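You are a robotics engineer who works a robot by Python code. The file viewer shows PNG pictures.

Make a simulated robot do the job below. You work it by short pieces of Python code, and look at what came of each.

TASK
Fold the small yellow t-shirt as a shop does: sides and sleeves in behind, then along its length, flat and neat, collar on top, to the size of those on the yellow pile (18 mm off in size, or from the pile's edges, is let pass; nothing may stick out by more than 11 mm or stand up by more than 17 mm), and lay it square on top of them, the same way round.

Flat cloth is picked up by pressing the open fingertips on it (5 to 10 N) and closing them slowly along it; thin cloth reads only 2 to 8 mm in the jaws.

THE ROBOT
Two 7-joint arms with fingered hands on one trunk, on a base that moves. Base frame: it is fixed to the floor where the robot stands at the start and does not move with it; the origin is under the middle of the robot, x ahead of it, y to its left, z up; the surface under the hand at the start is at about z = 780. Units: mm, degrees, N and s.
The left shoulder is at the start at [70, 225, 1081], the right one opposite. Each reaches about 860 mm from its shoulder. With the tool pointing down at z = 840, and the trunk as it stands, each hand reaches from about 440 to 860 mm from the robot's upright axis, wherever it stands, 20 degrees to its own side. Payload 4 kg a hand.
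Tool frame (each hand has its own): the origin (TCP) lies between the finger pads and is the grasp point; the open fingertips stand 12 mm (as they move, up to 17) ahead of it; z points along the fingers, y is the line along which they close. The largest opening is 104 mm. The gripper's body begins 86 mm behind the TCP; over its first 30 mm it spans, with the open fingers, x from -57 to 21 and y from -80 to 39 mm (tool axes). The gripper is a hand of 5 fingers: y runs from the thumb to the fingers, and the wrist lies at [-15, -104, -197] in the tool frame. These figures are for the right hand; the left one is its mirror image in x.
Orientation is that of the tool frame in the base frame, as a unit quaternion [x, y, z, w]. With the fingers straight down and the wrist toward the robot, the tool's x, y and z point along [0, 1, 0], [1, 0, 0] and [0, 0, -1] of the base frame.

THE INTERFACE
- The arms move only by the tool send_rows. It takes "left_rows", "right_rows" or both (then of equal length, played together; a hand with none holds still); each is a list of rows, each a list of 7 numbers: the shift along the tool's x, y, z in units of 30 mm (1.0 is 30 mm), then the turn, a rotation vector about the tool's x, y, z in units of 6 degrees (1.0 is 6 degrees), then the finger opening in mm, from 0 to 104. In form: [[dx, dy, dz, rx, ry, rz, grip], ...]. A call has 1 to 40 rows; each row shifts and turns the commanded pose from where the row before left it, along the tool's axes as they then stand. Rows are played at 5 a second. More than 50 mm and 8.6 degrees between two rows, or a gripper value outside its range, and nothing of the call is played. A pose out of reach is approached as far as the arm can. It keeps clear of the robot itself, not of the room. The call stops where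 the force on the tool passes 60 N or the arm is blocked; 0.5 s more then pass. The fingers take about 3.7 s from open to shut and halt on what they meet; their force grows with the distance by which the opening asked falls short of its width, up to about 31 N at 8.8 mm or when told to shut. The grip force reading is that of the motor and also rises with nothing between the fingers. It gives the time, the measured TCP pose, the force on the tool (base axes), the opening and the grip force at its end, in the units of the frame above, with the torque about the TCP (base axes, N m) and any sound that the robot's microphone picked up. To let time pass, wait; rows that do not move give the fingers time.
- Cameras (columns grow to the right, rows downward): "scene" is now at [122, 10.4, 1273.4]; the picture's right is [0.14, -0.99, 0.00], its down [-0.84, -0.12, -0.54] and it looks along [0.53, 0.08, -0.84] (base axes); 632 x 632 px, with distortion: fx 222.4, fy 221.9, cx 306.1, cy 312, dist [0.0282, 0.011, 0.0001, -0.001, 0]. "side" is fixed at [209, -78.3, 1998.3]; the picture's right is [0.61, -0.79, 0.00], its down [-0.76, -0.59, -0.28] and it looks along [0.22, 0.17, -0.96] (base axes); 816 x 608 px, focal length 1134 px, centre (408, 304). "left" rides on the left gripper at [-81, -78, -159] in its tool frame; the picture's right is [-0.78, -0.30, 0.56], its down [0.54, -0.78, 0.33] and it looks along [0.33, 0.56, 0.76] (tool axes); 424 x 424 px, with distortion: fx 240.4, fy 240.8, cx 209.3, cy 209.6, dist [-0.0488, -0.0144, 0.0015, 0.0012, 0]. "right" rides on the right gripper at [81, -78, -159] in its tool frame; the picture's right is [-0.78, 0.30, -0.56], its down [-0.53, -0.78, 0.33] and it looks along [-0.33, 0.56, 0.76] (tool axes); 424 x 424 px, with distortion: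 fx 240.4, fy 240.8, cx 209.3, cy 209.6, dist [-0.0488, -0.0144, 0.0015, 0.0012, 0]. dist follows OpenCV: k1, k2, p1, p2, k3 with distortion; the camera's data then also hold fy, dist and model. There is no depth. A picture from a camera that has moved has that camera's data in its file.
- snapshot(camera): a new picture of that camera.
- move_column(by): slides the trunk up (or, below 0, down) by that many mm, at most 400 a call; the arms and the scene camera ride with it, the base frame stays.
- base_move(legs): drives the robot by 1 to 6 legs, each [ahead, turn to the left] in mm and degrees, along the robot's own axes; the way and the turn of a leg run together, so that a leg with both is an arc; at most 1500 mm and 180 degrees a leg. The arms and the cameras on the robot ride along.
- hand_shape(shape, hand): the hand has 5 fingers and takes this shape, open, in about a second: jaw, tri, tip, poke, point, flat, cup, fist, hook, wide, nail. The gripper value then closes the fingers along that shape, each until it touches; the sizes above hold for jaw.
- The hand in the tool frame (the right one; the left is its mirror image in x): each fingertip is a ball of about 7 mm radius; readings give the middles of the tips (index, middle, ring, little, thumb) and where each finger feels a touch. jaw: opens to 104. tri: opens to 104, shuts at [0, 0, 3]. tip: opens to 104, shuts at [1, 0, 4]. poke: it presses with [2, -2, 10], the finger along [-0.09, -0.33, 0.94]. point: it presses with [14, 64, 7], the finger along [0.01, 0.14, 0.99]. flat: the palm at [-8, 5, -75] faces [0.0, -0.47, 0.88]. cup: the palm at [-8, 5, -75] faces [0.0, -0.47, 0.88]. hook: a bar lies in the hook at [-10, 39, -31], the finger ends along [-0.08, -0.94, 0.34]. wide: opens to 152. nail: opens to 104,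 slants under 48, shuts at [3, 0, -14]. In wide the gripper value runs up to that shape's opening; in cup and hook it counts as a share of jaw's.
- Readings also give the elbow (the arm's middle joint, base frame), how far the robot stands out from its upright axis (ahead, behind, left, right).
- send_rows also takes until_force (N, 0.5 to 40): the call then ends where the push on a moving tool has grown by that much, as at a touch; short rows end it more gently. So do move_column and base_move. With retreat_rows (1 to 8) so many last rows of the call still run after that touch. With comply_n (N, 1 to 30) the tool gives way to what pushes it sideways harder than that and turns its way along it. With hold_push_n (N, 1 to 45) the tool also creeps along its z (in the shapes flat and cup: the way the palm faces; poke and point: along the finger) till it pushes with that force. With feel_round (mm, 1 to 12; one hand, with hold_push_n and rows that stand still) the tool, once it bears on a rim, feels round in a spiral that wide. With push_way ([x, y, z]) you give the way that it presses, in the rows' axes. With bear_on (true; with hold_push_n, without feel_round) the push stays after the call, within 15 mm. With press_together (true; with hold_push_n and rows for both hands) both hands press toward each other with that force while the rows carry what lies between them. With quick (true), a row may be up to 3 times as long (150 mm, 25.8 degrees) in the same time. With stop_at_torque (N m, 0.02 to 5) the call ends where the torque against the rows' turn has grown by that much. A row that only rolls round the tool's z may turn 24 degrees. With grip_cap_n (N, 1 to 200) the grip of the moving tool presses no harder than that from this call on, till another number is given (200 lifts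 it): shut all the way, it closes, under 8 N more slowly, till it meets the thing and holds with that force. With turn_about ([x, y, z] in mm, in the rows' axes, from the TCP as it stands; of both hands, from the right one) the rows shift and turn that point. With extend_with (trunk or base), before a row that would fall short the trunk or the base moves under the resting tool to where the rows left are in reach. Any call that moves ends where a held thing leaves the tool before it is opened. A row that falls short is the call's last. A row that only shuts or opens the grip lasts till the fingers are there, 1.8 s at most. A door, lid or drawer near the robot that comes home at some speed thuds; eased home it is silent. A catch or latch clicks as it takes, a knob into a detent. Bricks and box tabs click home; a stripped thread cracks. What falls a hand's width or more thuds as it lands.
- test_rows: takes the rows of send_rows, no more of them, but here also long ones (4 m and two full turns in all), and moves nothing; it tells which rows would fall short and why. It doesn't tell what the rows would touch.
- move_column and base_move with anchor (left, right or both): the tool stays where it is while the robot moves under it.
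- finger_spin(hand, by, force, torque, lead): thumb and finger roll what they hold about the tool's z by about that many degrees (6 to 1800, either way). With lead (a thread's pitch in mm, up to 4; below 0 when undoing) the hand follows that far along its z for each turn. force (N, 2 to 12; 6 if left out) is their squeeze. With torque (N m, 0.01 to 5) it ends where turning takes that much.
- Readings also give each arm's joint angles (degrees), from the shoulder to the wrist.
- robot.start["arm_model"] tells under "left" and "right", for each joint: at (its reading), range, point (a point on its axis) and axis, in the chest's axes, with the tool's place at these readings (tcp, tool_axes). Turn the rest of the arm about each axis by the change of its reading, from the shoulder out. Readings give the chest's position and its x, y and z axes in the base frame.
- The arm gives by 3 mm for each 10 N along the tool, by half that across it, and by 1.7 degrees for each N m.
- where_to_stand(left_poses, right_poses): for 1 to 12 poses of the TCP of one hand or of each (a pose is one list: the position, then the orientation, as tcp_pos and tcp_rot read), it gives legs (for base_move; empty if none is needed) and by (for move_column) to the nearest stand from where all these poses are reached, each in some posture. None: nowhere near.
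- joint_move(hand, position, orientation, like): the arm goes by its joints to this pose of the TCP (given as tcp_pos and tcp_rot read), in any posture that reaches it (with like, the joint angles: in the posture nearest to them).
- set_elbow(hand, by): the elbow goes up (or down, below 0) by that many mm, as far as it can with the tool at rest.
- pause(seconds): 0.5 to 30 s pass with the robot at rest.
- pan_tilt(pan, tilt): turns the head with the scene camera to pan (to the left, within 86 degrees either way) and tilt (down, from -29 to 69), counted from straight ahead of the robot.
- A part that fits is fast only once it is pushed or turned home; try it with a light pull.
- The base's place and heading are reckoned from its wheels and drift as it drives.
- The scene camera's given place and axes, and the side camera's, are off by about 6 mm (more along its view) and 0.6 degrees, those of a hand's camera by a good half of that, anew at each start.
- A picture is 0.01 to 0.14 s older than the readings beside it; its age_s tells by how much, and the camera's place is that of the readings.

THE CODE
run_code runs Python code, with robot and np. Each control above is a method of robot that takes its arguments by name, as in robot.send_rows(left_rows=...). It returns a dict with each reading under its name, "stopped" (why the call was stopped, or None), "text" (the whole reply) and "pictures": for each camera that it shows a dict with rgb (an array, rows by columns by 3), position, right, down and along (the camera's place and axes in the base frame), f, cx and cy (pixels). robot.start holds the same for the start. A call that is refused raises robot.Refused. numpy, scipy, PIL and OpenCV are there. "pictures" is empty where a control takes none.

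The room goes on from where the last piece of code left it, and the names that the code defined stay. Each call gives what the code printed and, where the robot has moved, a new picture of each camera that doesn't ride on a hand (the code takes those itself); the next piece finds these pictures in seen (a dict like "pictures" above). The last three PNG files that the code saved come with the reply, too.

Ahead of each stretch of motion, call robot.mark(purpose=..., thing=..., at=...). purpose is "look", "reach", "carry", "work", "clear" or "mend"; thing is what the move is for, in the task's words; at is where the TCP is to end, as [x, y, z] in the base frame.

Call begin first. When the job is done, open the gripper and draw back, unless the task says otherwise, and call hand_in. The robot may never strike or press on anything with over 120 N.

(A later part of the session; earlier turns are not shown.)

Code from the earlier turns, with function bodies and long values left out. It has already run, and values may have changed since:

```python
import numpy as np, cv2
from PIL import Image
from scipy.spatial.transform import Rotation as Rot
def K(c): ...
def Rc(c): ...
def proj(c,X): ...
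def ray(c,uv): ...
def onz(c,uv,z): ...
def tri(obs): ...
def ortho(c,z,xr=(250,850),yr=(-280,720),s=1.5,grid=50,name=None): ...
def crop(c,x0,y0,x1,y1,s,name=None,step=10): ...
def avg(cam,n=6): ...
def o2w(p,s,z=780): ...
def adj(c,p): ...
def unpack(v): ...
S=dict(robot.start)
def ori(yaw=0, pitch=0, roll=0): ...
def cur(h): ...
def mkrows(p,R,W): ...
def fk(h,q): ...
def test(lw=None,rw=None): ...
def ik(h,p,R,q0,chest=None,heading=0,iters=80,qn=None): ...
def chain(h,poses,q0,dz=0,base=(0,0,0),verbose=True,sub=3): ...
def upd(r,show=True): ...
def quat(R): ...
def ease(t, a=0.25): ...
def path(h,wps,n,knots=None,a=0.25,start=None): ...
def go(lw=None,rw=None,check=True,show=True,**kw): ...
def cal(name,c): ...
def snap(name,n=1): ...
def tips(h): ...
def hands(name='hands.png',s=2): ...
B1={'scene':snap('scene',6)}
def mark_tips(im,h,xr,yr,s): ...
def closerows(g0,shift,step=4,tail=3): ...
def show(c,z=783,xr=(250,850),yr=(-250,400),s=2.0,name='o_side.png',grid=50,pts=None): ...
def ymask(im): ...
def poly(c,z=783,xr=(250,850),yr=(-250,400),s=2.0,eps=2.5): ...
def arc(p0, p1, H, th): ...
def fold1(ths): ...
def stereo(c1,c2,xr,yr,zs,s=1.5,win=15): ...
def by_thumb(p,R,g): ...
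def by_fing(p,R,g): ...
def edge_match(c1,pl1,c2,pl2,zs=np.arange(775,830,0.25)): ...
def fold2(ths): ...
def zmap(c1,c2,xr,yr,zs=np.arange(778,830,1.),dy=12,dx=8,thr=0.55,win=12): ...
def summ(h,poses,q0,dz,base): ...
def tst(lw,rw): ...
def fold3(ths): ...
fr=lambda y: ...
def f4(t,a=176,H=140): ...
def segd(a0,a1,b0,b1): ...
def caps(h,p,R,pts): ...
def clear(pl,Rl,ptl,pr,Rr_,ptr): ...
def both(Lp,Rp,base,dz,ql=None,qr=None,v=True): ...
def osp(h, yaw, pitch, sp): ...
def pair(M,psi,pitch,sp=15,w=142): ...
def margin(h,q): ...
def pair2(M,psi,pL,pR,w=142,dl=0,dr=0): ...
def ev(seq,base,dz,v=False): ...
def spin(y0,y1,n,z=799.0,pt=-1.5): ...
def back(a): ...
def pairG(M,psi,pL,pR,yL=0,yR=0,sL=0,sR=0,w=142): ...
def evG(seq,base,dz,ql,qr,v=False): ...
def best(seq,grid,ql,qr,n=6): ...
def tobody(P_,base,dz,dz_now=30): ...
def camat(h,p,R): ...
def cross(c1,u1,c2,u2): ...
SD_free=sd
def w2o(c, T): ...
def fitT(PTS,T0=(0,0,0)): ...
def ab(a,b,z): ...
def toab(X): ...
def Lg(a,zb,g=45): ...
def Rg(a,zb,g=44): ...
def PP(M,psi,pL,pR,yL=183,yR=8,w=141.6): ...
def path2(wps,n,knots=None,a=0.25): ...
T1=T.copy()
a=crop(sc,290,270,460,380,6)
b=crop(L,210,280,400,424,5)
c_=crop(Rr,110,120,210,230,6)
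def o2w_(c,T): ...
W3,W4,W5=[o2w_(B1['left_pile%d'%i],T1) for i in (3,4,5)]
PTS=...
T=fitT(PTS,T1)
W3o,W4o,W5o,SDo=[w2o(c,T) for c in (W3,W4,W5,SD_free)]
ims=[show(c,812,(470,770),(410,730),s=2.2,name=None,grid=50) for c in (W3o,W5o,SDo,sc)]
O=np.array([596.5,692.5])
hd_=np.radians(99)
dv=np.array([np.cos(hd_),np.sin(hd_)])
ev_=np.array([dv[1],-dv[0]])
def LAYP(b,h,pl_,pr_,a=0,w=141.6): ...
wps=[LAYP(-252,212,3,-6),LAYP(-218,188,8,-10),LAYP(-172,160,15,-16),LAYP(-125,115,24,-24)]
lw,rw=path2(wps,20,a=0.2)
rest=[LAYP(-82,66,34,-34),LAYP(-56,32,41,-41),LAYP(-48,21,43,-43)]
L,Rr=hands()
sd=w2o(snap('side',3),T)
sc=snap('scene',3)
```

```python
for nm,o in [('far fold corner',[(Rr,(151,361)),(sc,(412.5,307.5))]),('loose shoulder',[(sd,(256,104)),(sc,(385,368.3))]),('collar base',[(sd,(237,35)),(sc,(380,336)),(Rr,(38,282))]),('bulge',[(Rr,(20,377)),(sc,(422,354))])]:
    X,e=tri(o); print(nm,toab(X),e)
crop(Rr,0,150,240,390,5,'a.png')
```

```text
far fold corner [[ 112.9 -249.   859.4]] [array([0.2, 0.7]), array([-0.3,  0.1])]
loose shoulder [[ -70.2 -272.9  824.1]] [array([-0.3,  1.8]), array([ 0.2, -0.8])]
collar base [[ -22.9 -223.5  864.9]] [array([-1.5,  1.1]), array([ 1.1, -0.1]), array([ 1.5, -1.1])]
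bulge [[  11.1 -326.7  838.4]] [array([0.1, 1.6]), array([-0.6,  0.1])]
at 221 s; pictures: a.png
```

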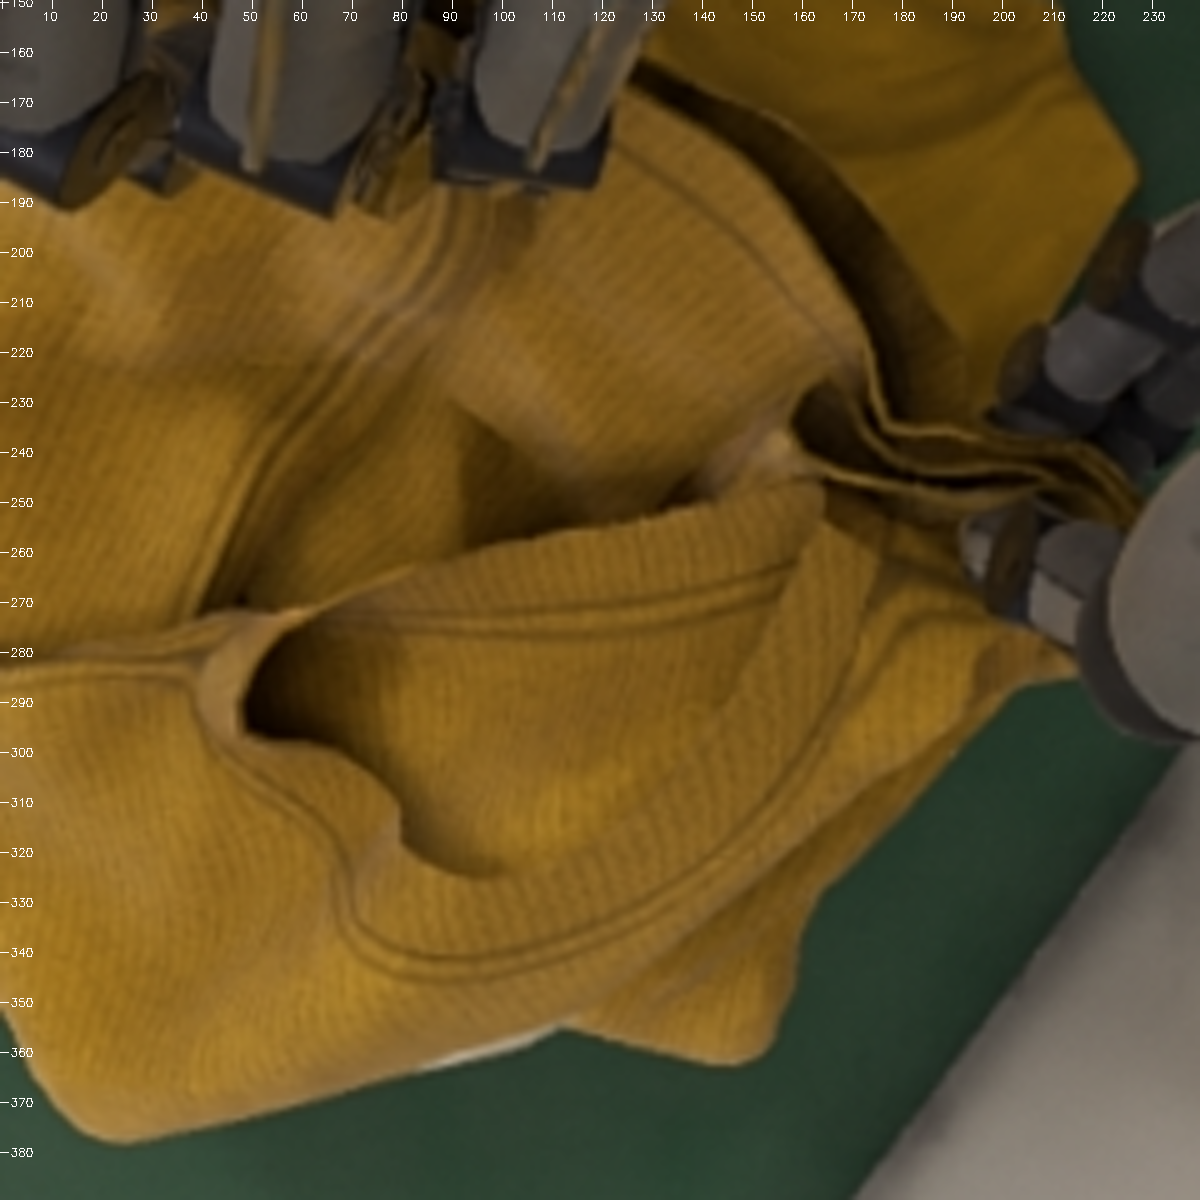

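```python
wps=[LAYP(-84,68,34,-34),LAYP(-58,36,40,-40),LAYP(-50,26,42,-42)]
lw,rw=path2(wps,14,a=0.25)
r=go(lw,rw); print(S['right_elbow'],S['left_elbow'])
L,Rr=hands(); sd=w2o(snap('side',3),T); sc=snap('scene',3)
crop(sc,280,250,450,390,6,'a.png'); crop(sd,40,0,340,150,4,'b.png')
```

```text
t 224.5 stopped: None chest [203.2, 327.1, 1182.0]
   left [533.5, 632.0, 841.4] [0.1, -0.3, -0.1] 4.1 15.1 [51.9, 29.6, -71.7, 67.0, 141.7, -79.4, -102.4]
   right [673.8, 653.5, 841.3] [-0.1, -0.7, 1.1] 4.1 15.1 [82.6, 0.5, -103.0, 48.8, 91.7, -80.4, -13.4]
[643.0, 412.0, 1135.0] [212.0, 809.0, 1004.0]
at 224 s; pictures: scene, side, hands.png, a.png, b.png
```

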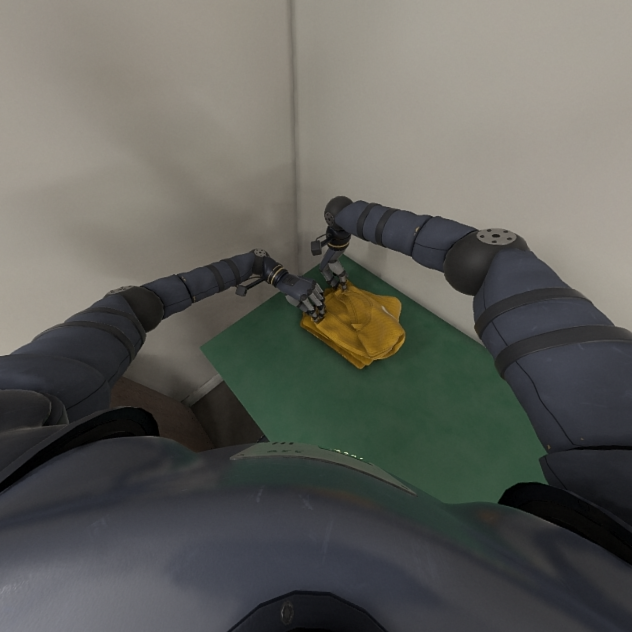

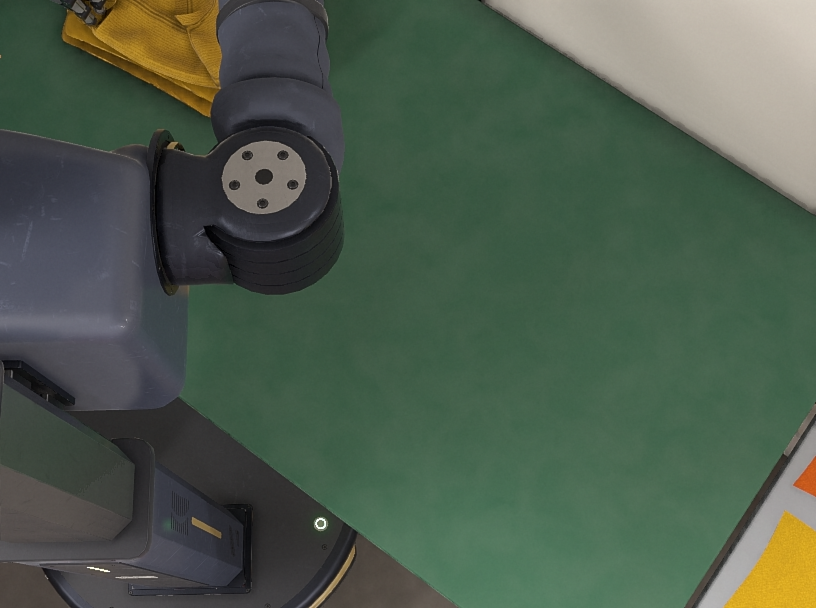

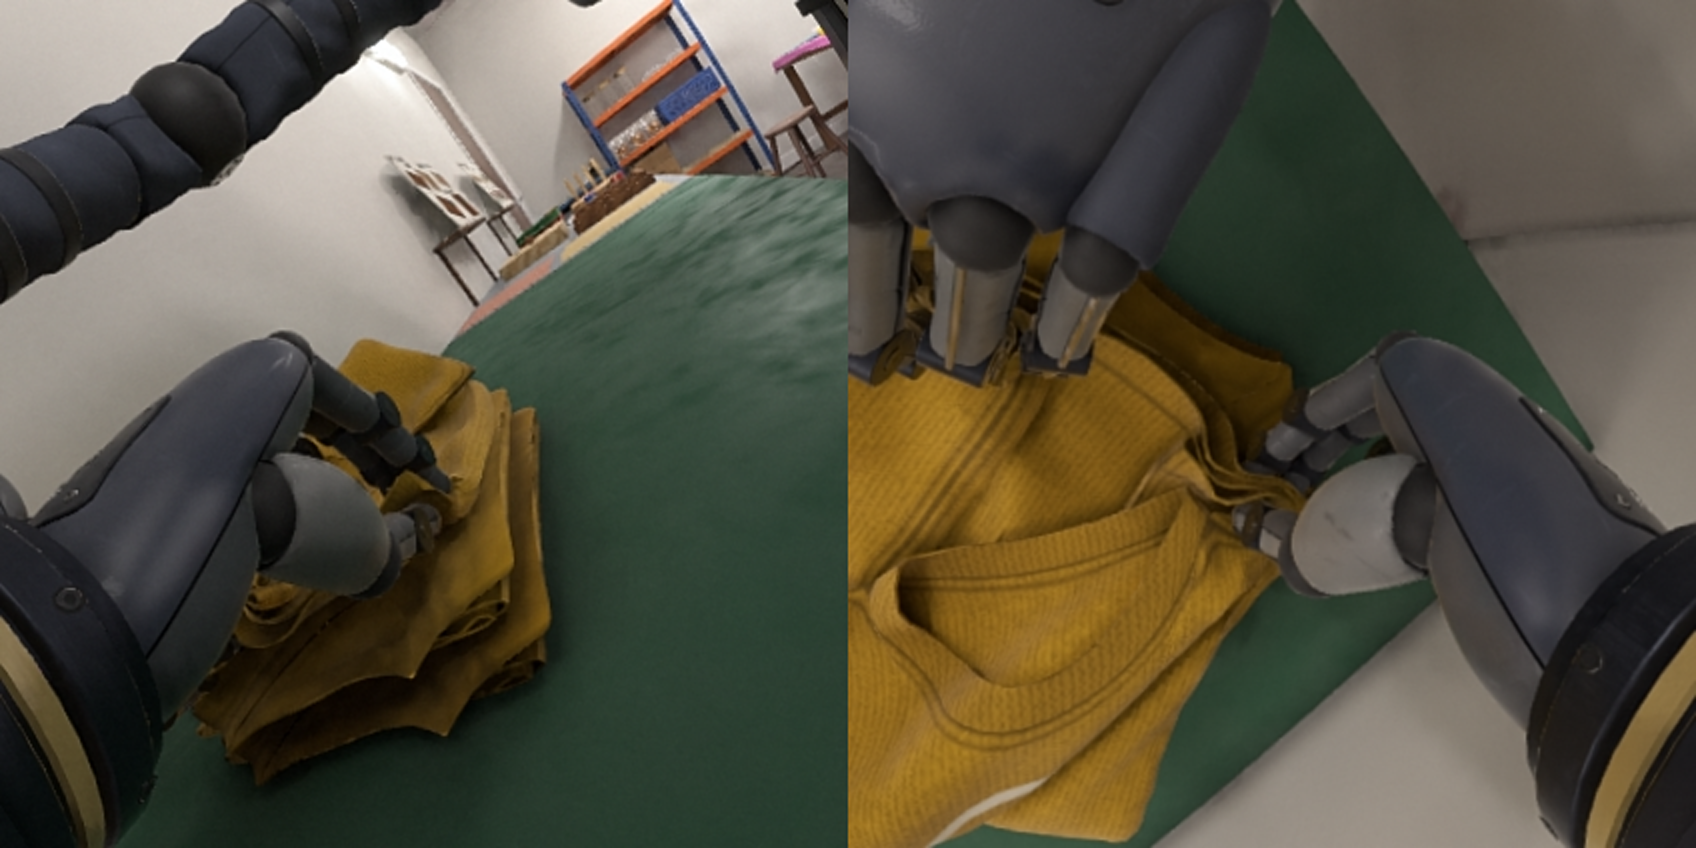

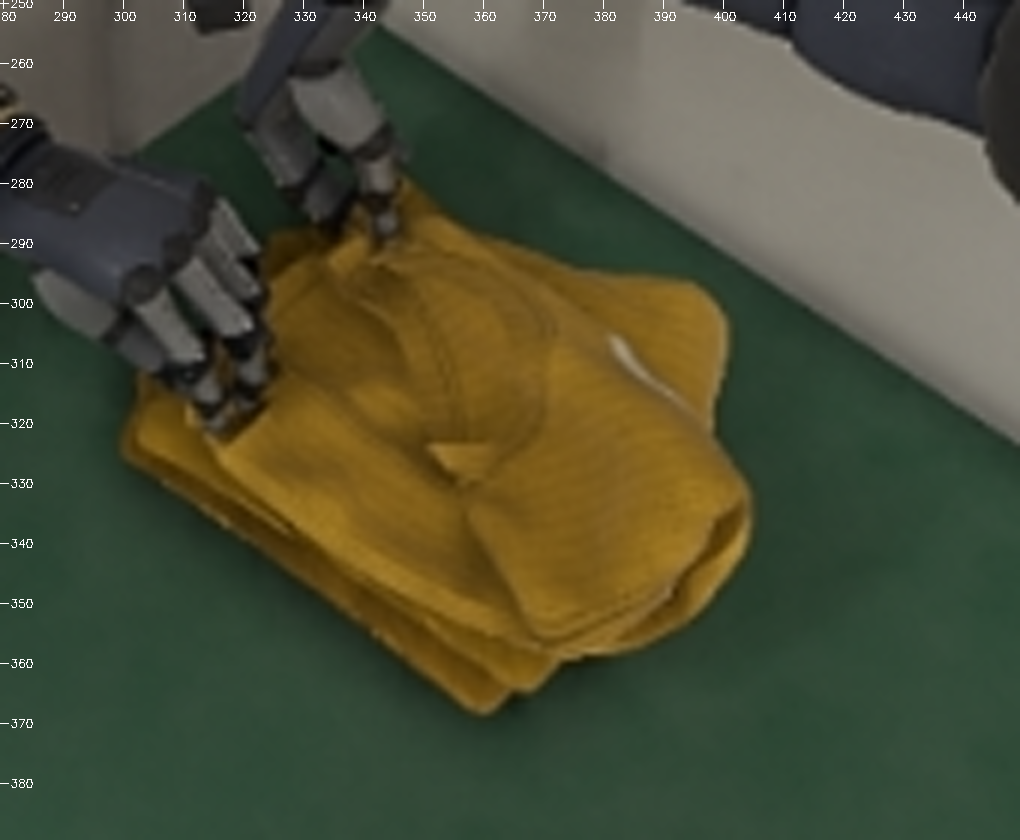

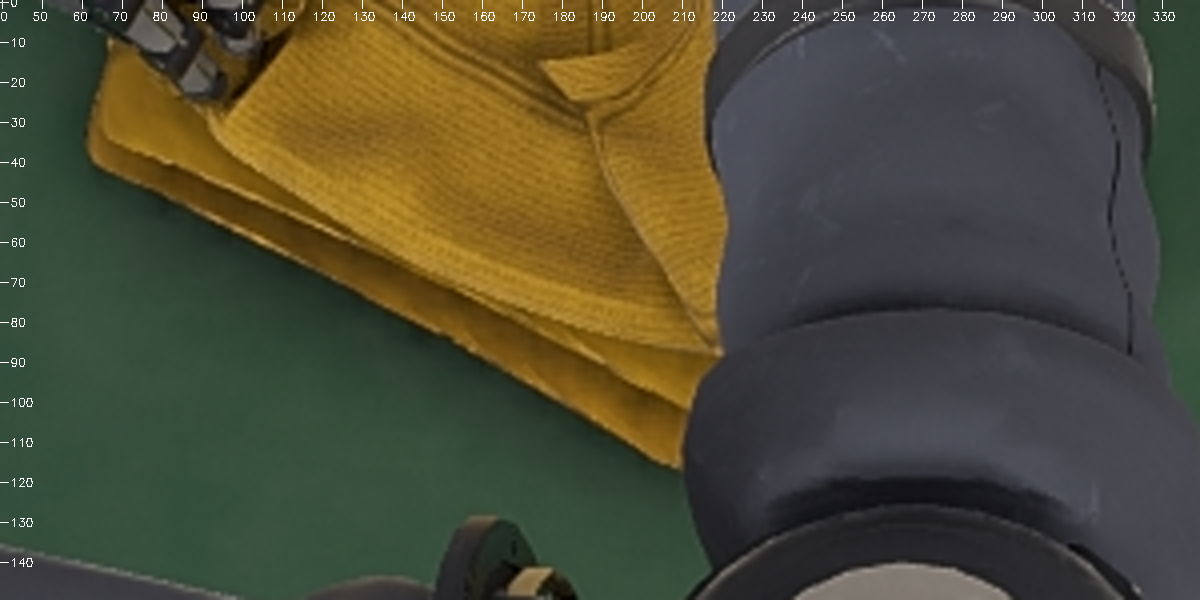

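```python
for nm,o in [('far fold corner',[(Rr,(144,418)),(sc,(398.5,298.5))]),('loose shoulder',[(sd,(218,87)),(sc,(369,356)),(L,(237,185))]),('collar base',[(sd,(187,27)),(sc,(357.5,332))]),('collar tip',[(sd,(174,14.5)),(sc,(350.5,323.3)),(Rr,(24,283))]),('print tip',[(sc,(381,305.5)),(Rr,(99,389))])]:
    X,e=tri(o); print(nm,toab(X),e)
def orthoab(c,z,ar=(-150,170),br=(-330,50),s=2.5,grid=50,name=None,box=True):
    A_=np.arange(ar[1],ar[0],-1/s); B_=np.arange(br[1],br[0],-1/s); Bg,Ag=np.meshgrid(B_,A_)
    XY=O+Ag[...,None]*ev_+Bg[...,None]*dv
    uv=proj(c,np.concatenate([XY,np.full(Ag.shape+(1,),float(z))],-1)).astype(np.float32)
    im=cv2.remap(c['rgb'],uv[...,0],uv[...,1],cv2.INTER_CUBIC); ov=im.copy()
    for a in range(int(np.ceil(ar[0]/grid)*grid),int(ar[1])+1,grid):
        r_=int(round((ar[1]-a)*s)); cv2.line(ov,(0,r_),(im.shape[1],r_),(255,255,255),1)
        for m in(im,ov): cv2.putText(m,str(a),(2,r_-2),0,0.45,(255,255,255),1)
    for b in range(int(np.ceil(br[0]/grid)*grid),int(br[1])+1,grid):
        q=int(round((br[1]-b)*s)); cv2.line(ov,(q,0),(q,im.shape[0]),(255,255,255),1)
        for m in(im,ov): cv2.putText(m,str(b),(q+2,12),0,0.45,(255,255,255),1)
    im=cv2.addWeighted(im,0.78,ov,0.22,0)
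    if box: cv2.rectangle(im,(int((br[1]-0)*s),int((ar[1]-97)*s)),(int((br[1]+244)*s),int((ar[1]+97)*s)),(255,40,40),1)
    if name: Image.fromarray(im).save(name)
    return im
Image.fromarray(np.hstack([orthoab(sc,832,s=2.2),orthoab(Rr,832,s=2.2)])).save('a.png')
crop(L,140,150,300,330,6,'b.png')
```

```text
far fold corner [[ 115.5 -205.8  861.7]] [array([1.2, 1.7]), array([-0.4,  0.5])]
loose shoulder [[ -78.1 -228.4  842.5]] [array([-1.8, -0.7]), array([0.6, 0.8]), array([-0.6,  0.7])]
collar base [[ -39.9 -168.   855.3]] [array([0.1, 3.5]), array([ 0.2, -1.4])]
collar tip [[ -28.7 -140.5  848.6]] [array([-0.9,  0.7]), array([ 0.1, -0. ]), array([1.1, 1.2])]
print tip [[  57.3 -179.2  870.2]] [array([-0.2,  0.2]), array([0.6, 1. ])]
at 224 s; pictures: a.png, b.png
```

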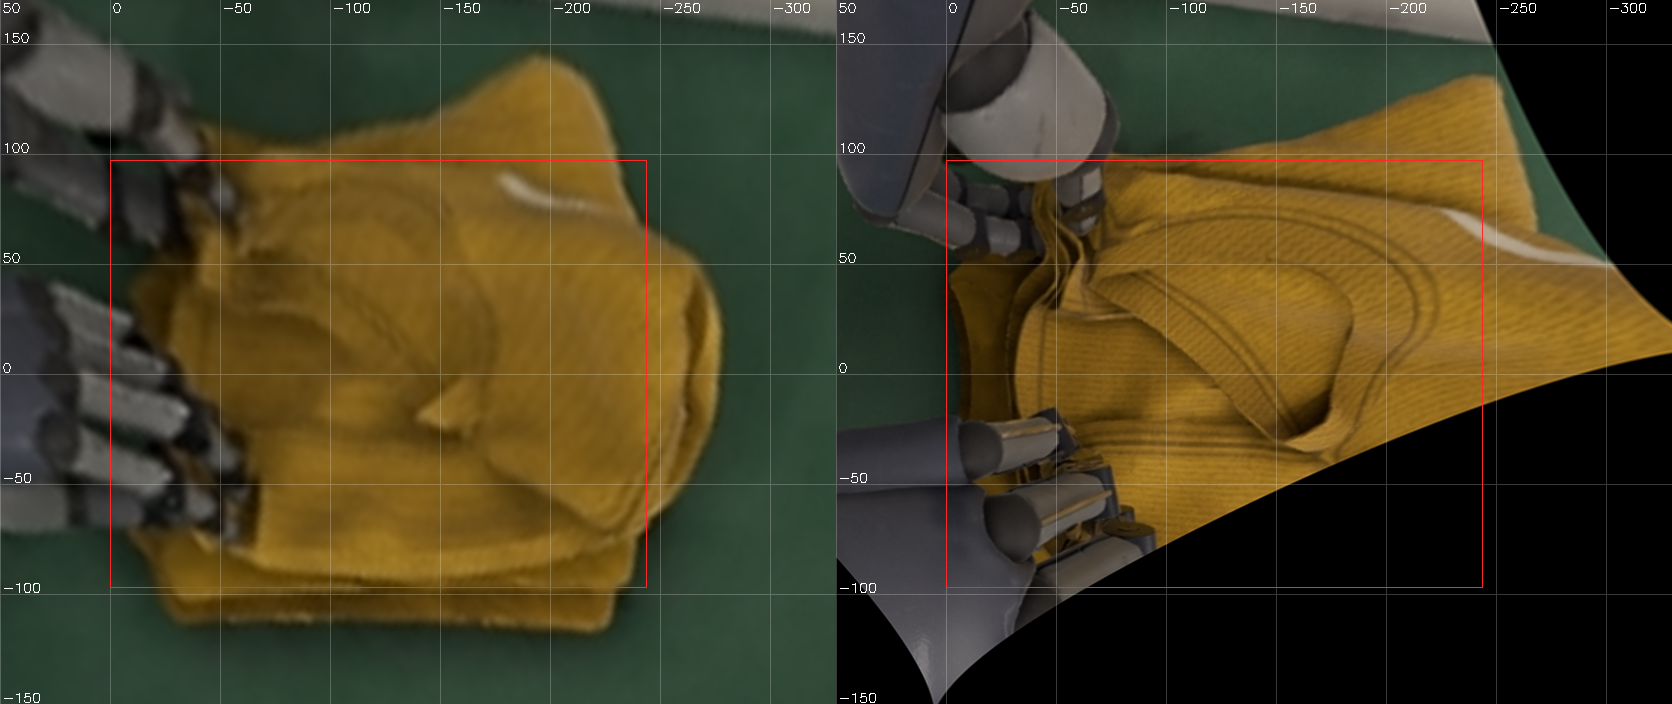

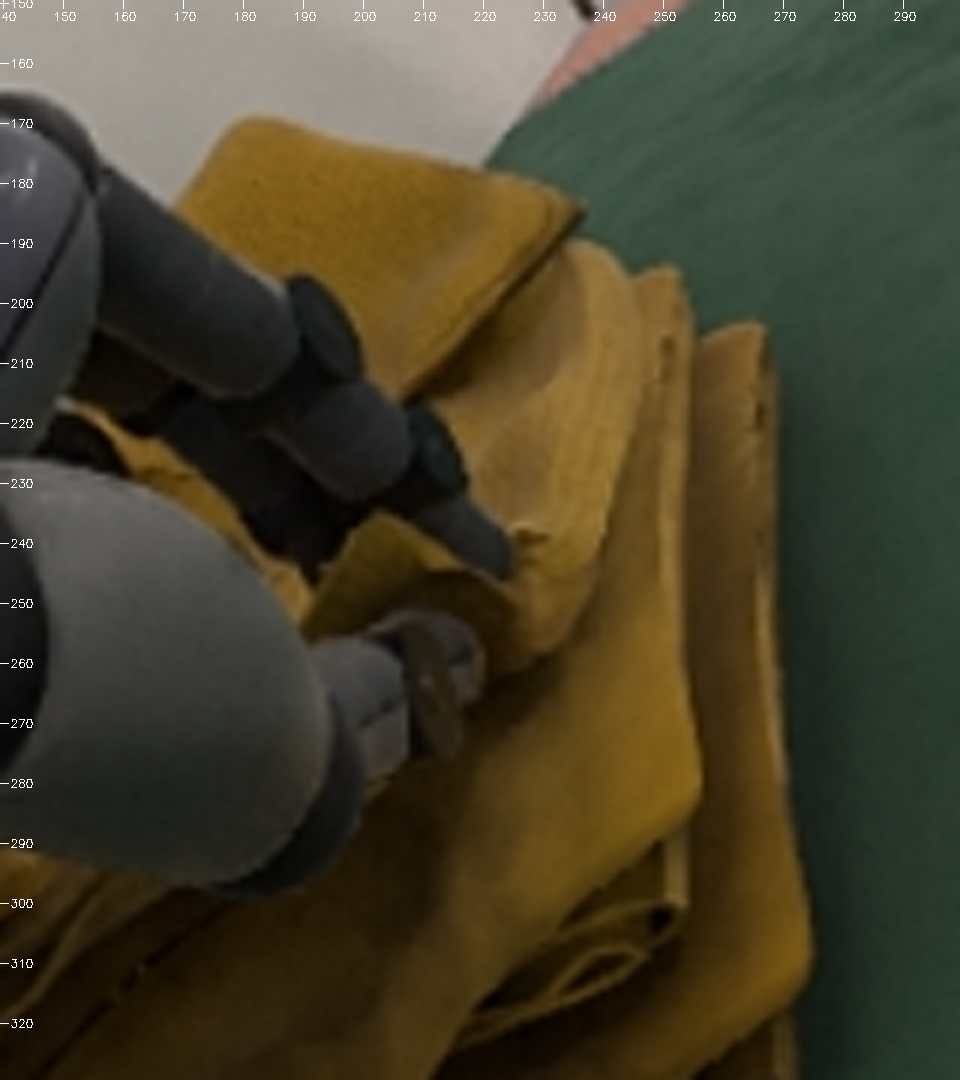

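```python
print(toab(tips('left'))); print(toab(tips('right')))
tl=toab(tips('left'))[4]; tr=toab(tips('right'))[:2].mean(0)
RL_=ori(281,43); RR_=ori(101,-43)
lw=[];rw=[]
for db,z,g in [(2,831,0),(5,829.5,0),(7,829,10),(9,829,16),(13,829,22),(20,829,28),(28,829,32),(36,830,34),(42,834,34),(46,842,34)]:
    gg=max(g,4)
    p,R,_=by_thumb(ab(tl[0]-min(db,7)*0.6,tl[1]+db,z+1),RL_,gg); lw.append((p,R,g))
    p,R,_=by_fing(ab(tr[0],tr[1]+db,z+1),RR_,gg); rw.append((p,R,g))
print(toab(np.array([w[0] for w in lw]))); tst(lw,rw)
```

```text
[[-77.7 -59.  844.2]
 [-59.6 -61.8 846.1]
 [-44.6 -52.5 842.5]
 [-29.4 -45.6 853.9]
 [-66.  -46.6 837.6]]
[[ 63.6 -46.5 832.5]
 [ 79.5 -46.1 832. ]
 [ 98.  -46.7 838.8]
 [112.7 -37.1 847.1]
 [ 69.9 -55.1 843.6]]
[[-67.  -49.2 841. ]
 [-68.8 -46.2 839.5]
 [-70.  -46.4 841.1]
 [-69.9 -46.5 843.1]
 [-69.8 -44.7 845.2]
 [-69.7 -39.9 847.2]
 [-69.7 -33.4 848.6]
 [-69.7 -26.1 850.3]
 [-69.7 -20.1 854.3]
 [-69.7 -16.1 862.3]]
every row is in reach
at 224 s; pictures: scene, side
```

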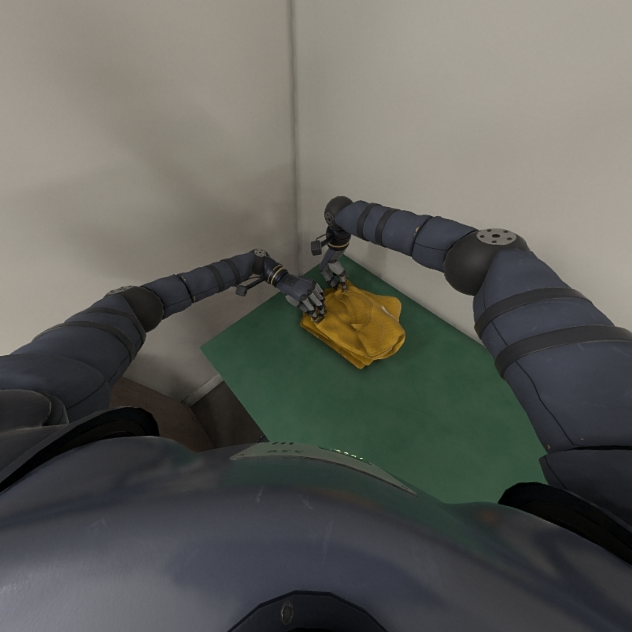

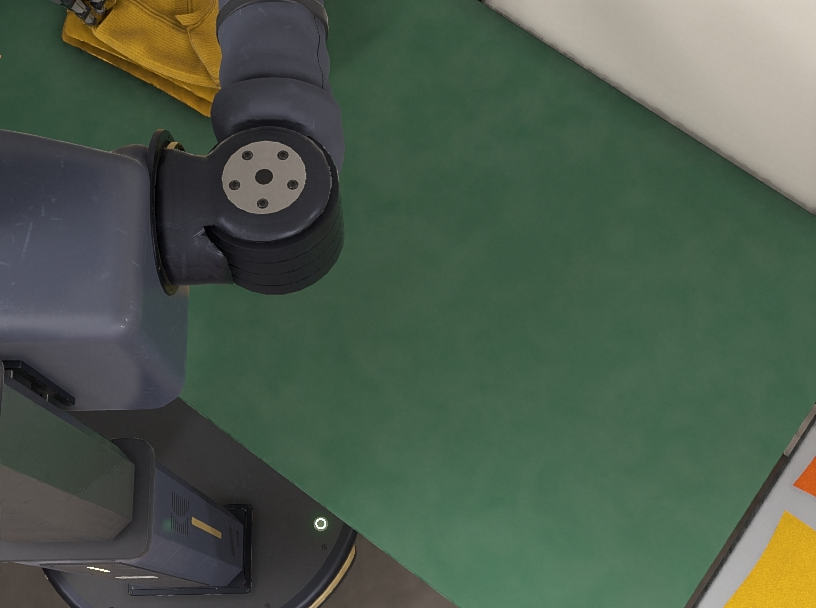

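```python
robot.mark(purpose='clear',thing='yellow t-shirt',at=lw[-1][0].round().tolist())
r=go(lw[:4],rw[:4]); 
if r['stopped']: print(r['stopped'])
r=go(lw[4:],rw[4:])
L,Rr=hands(); sd=w2o(snap('side',3),T); sc=snap('scene',3)
crop(sc,280,250,450,390,6,'a.png')
print(toab(tips('left'))); print(toab(tips('right')))
```

```text
t 225.8 stopped: None chest [203.0, 327.3, 1183.4]
   left [534.4, 635.5, 843.6] [-0.3, 0.7, -2.1] 17.6 0.1 [51.5, 29.1, -70.8, 65.3, 142.4, -80.9, -103.5]
   right [674.5, 658.7, 843.4] [-0.6, -0.1, 2.5] 16.2 0.0 [81.2, -1.5, -100.1, 44.5, 89.3, -82.7, -15.4]
t 227.5 stopped: None chest [203.0, 327.6, 1183.1]
   left [530.7, 666.4, 862.0] [0.8, -1.5, -1.0] 34.8 0.1 [53.6, 30.6, -69.2, 63.5, 142.8, -85.0, -102.5]
   right [670.0, 688.9, 862.5] [-0.6, -0.2, 0.5] 32.4 0.1 [80.8, -9.8, -95.2, 30.5, 86.5, -86.1, -21.3]
[[-74.4 -35.9 875.9]
 [-57.7 -35.3 876.1]
 [-39.5 -31.4 877.9]
 [-25.9 -24.4 888.9]
 [-70.    0.1 842.2]]
[[ 65.5  -0.8 842.8]
 [ 82.7   1.1 842.5]
 [ 98.8   4.5 845.1]
 [113.8  13.1 853.6]
 [ 73.  -36.4 877.3]]
at 228 s; pictures: scene, side, hands.png, a.png
```

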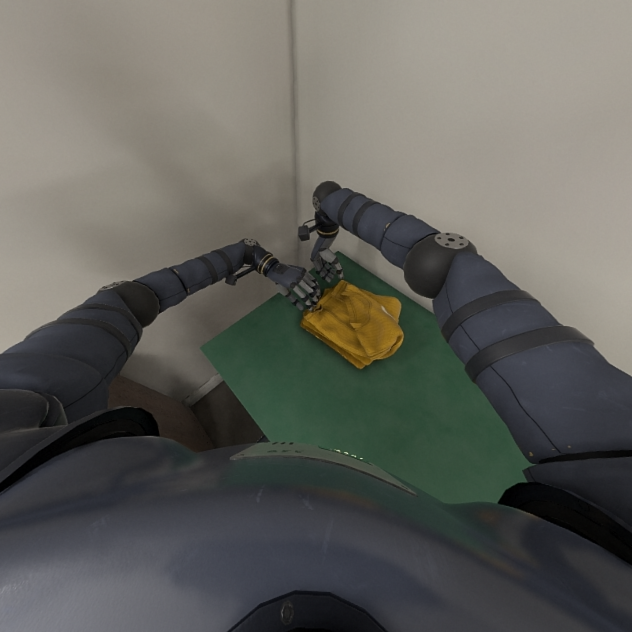

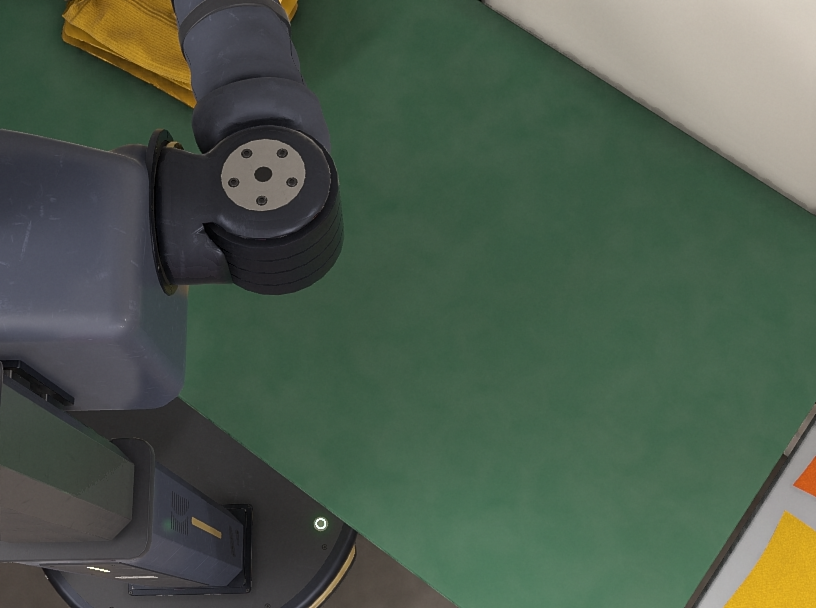

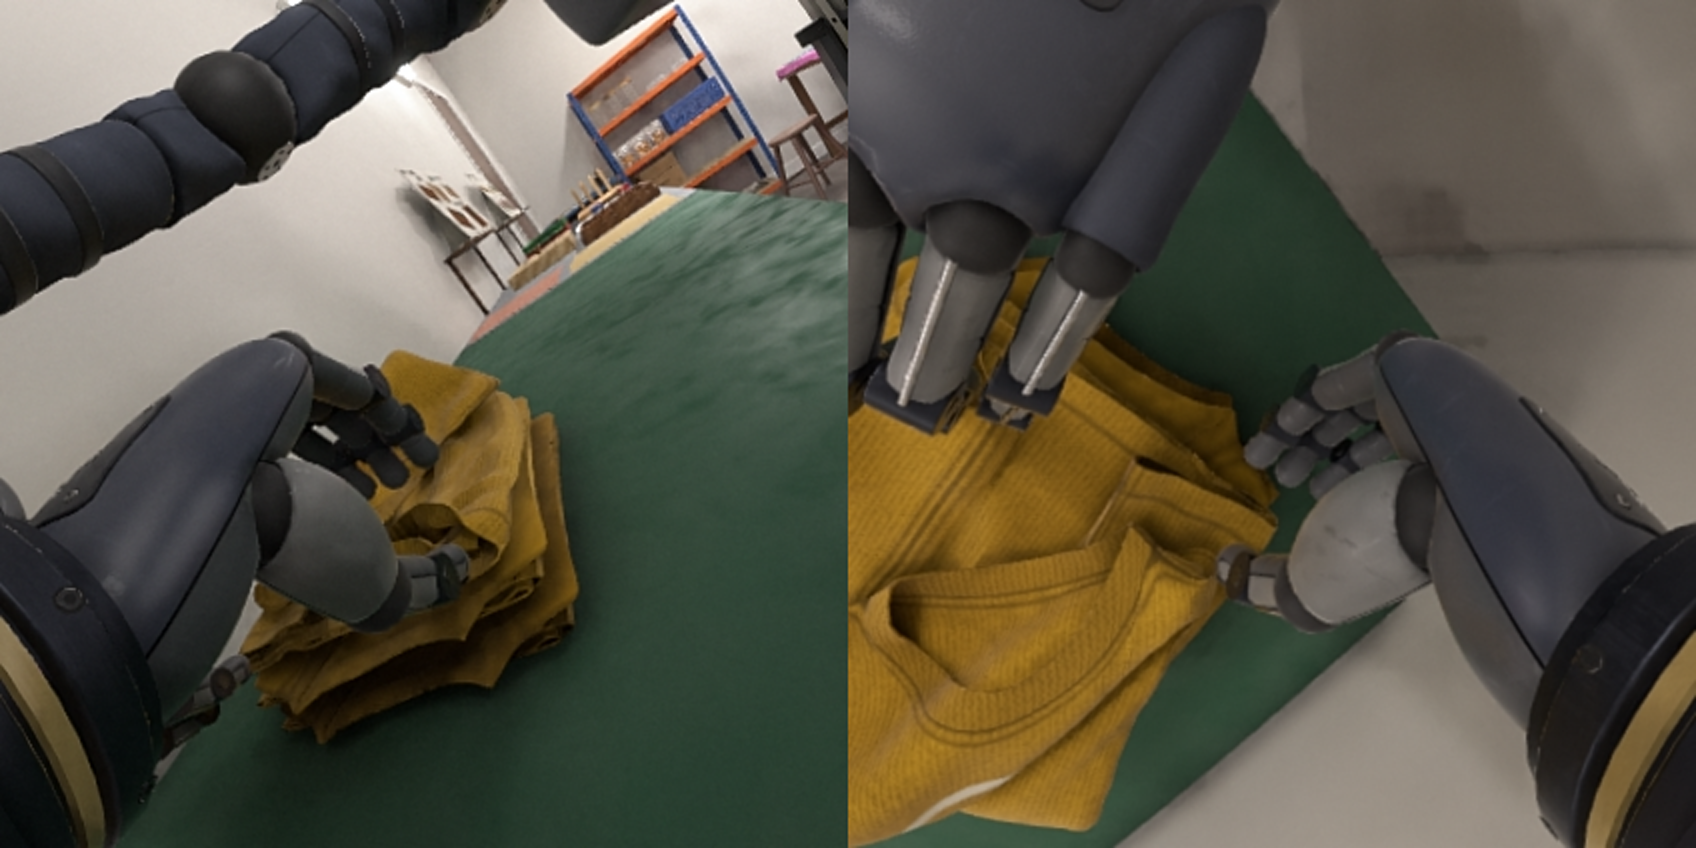

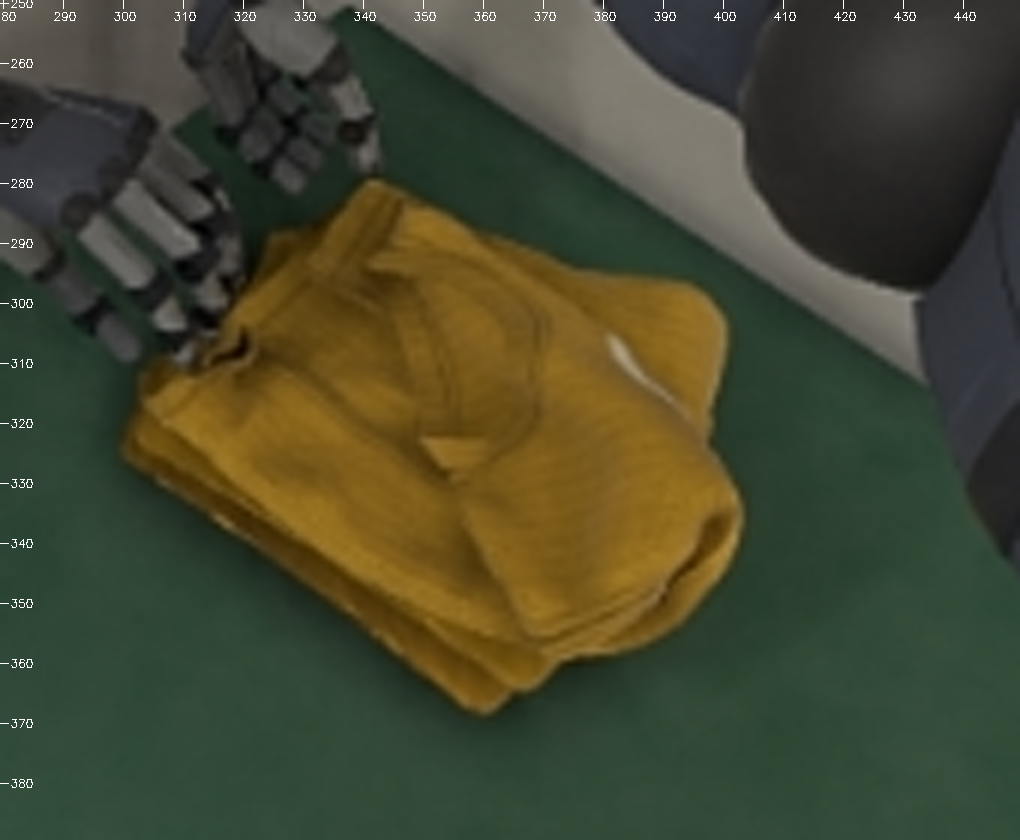

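```python
crop(Rr,100,200,240,340,7,'a.png'); crop(L,110,220,300,380,5,'b.png'); sc=snap('scene',8); crop(sc,320,270,380,320,16,'p1.png')
```

```text
at 228 s; pictures: a.png, b.png, p1.png
```

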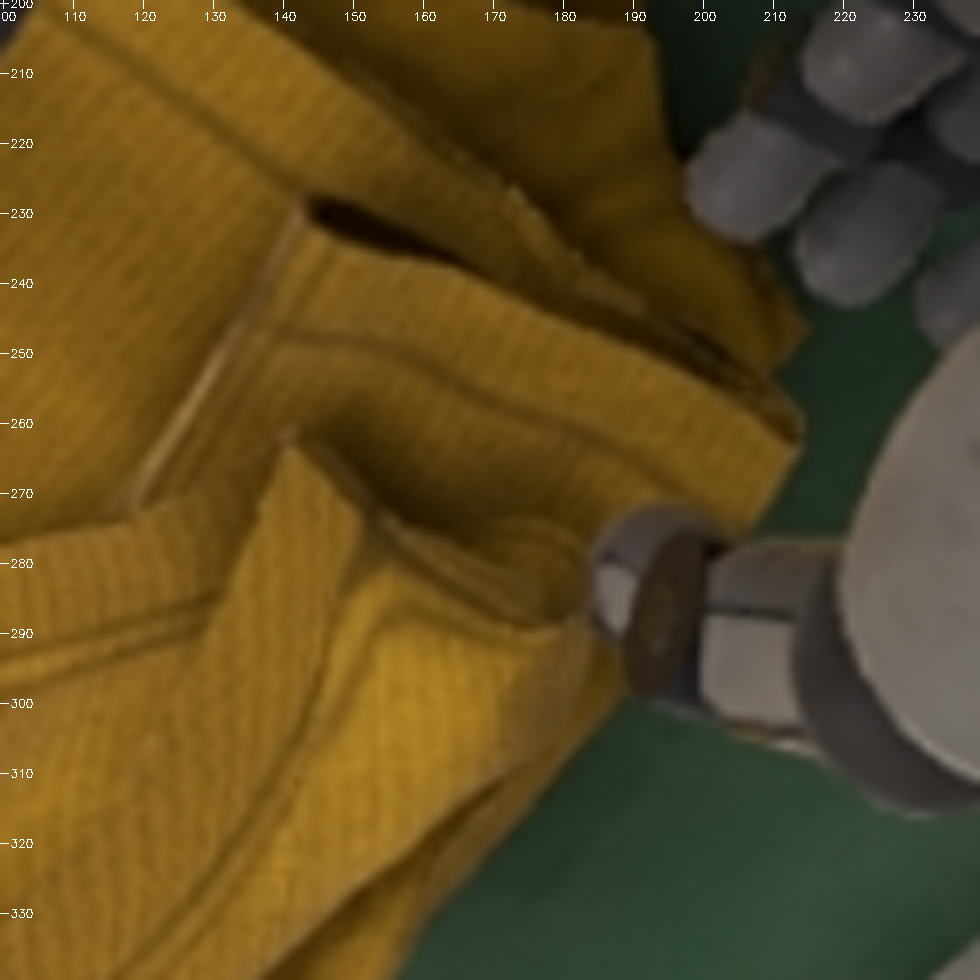

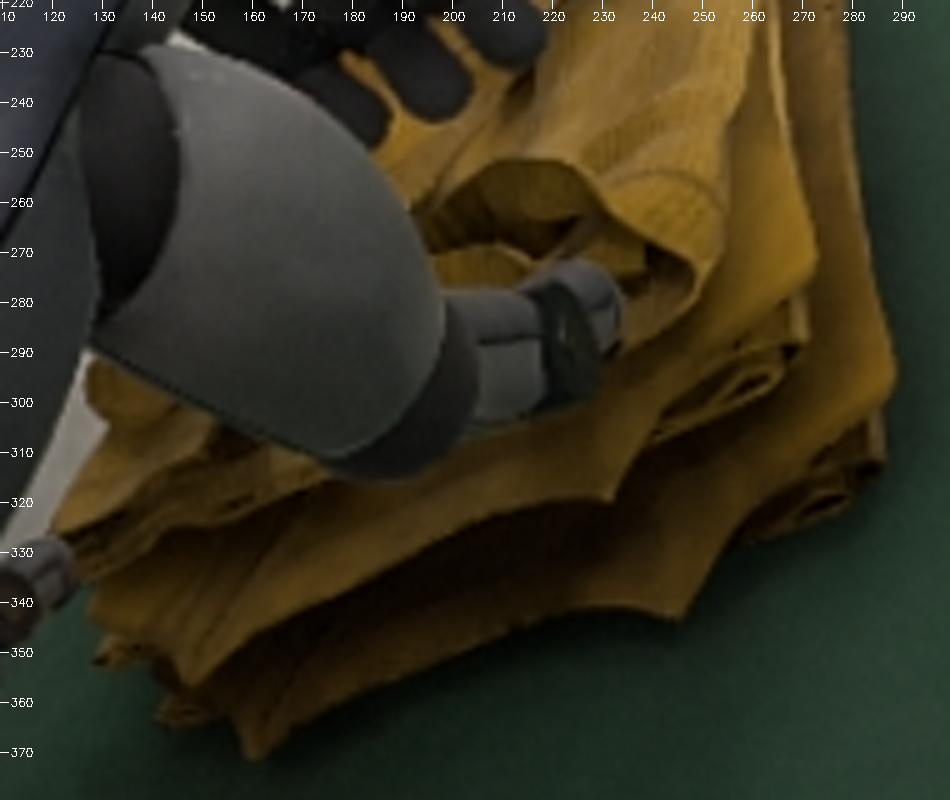

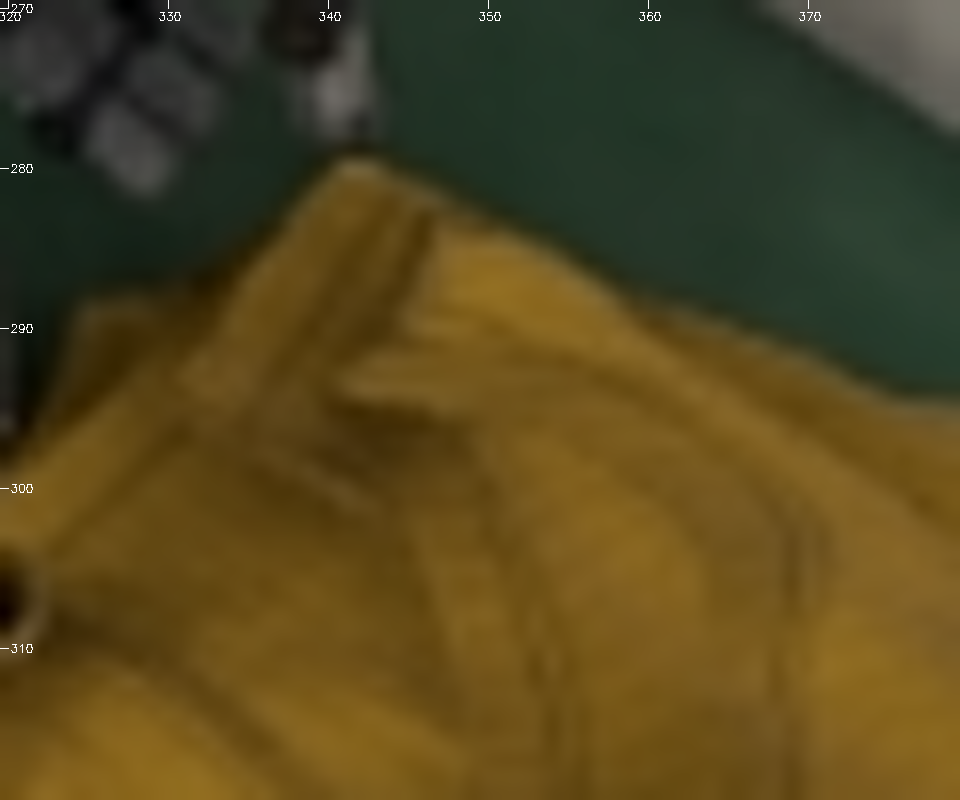

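```python
for nm,o in [('far collar tip',[(Rr,(141,262)),(sc,(340.5,293.3))]),('collar base',[(Rr,(153,275)),(sc,(344.5,290))]),('top lip',[(Rr,(177,289)),(sc,(346.5,284.5))]),('hem far corner',[(Rr,(214,262)),(sc,(341.5,279.5)),(L,(120,325))]),('hem flap corner',[(Rr,(143,229)),(sc,(330.5,293.5))]),
  ('near collar tip',[(Rr,(20.5,294)),(sc,(349.5,322.3))]),('loose corner',[(sc,(368.5,356.3)),(L,(250,191))])]:
    X,e=tri(o); print(nm,toab(X),e)
for z in (830,836,842): print(z,toab(onz(Rr,(175,273.5),z)))
print(toab(L['position']),toab(Rr['position']),toab(sc['position']))
```

```text
far collar tip [[ 38.9 -60.1 846.9]] [array([1.3, 3.5]), array([-0.9,  0.5])]
collar base [[ 53.9 -63.6 849.8]] [array([1.7, 3.9]), array([-1. ,  0.7])]
top lip [[ 74.4 -59.3 855.3]] [array([0.5, 0.9]), array([-0.2,  0.2])]
hem far corner [[ 93.7 -30.1 838.4]] [array([-2.4,  3.3]), array([-0.6,  0.5]), array([-2.5,  2.3])]
hem flap corner [[ 23.3 -35.8 843.1]] [array([0.9, 2.8]), array([-0.7,  0.3])]
near collar tip [[ -27.6 -135.7  848.2]] [array([0.2, 0.6]), array([-0.2,  0.1])]
loose corner [[ -79.3 -225.4  841.6]] [array([-0.3,  0.5]), array([-0.8,  0.1])]
830 [[ 73.7 -59.1 830. ]]
836 [[ 71.2 -56.4 836. ]]
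842 [[ 68.6 -53.7 842. ]]
[[-155.8  146.6  925.4]] [[ -11.9   32.4 1032.9]] [[-344.1 -227.5 1372.8]]
at 228 s; pictures: none, as the robot has not moved
```

```python
Lprev,Rprev=L,Rr
RLs=ori(-25,25); RRs=ori(104,-22)
hl=by_thumb(ab(-73,-174,866),RLs,34); hr=by_fing(ab(63,-40,864),RRs,34)
lw=path('left',[(ab(-72,-70,892),ori(-62,36),34),hl],14,knots=[0,0.4,1])
rw=path('right',[(ab(68,-35,880),ori(102,-34),34),hr],14,knots=[0,0.4,1])
tst(lw,rw)
robot.mark(purpose='mend',thing='yellow t-shirt',at=ab(-48,-190,850).round().tolist())
r=go(lw,rw)
L,Rr=hands(); sd=w2o(snap('side',3),T); sc=snap('scene',4)
print(toab(tips('left'))); print(toab(tips('right')))
```

```text
every row is in reach
t 230.9 stopped: None chest [203.6, 327.1, 1182.1]
   left [570.2, 499.8, 879.6] [-2.3, -0.1, 1.2] 35.1 0.0 [41.3, 29.9, -73.5, 122.4, 25.4, -43.5, 26.5]
   right [670.5, 641.3, 876.2] [-0.1, 1.3, 0.4] 32.4 0.0 [79.9, 20.5, -89.3, 77.7, 83.0, -70.4, -8.1]
[[ -40.  -204.4  886.6]
 [ -30.6 -190.5  886.7]
 [ -22.4 -173.9  889.4]
 [ -17.1 -160.8  901.9]
 [ -73.8 -174.9  865.6]]
[[ 57.5 -42.1 862.9]
 [ 74.6 -39.4 863.3]
 [ 90.5 -36.3 866.9]
 [105.3 -30.6 877.9]
 [ 67.4 -87.3 882.4]]
at 231 s; pictures: scene, side, hands.png
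```

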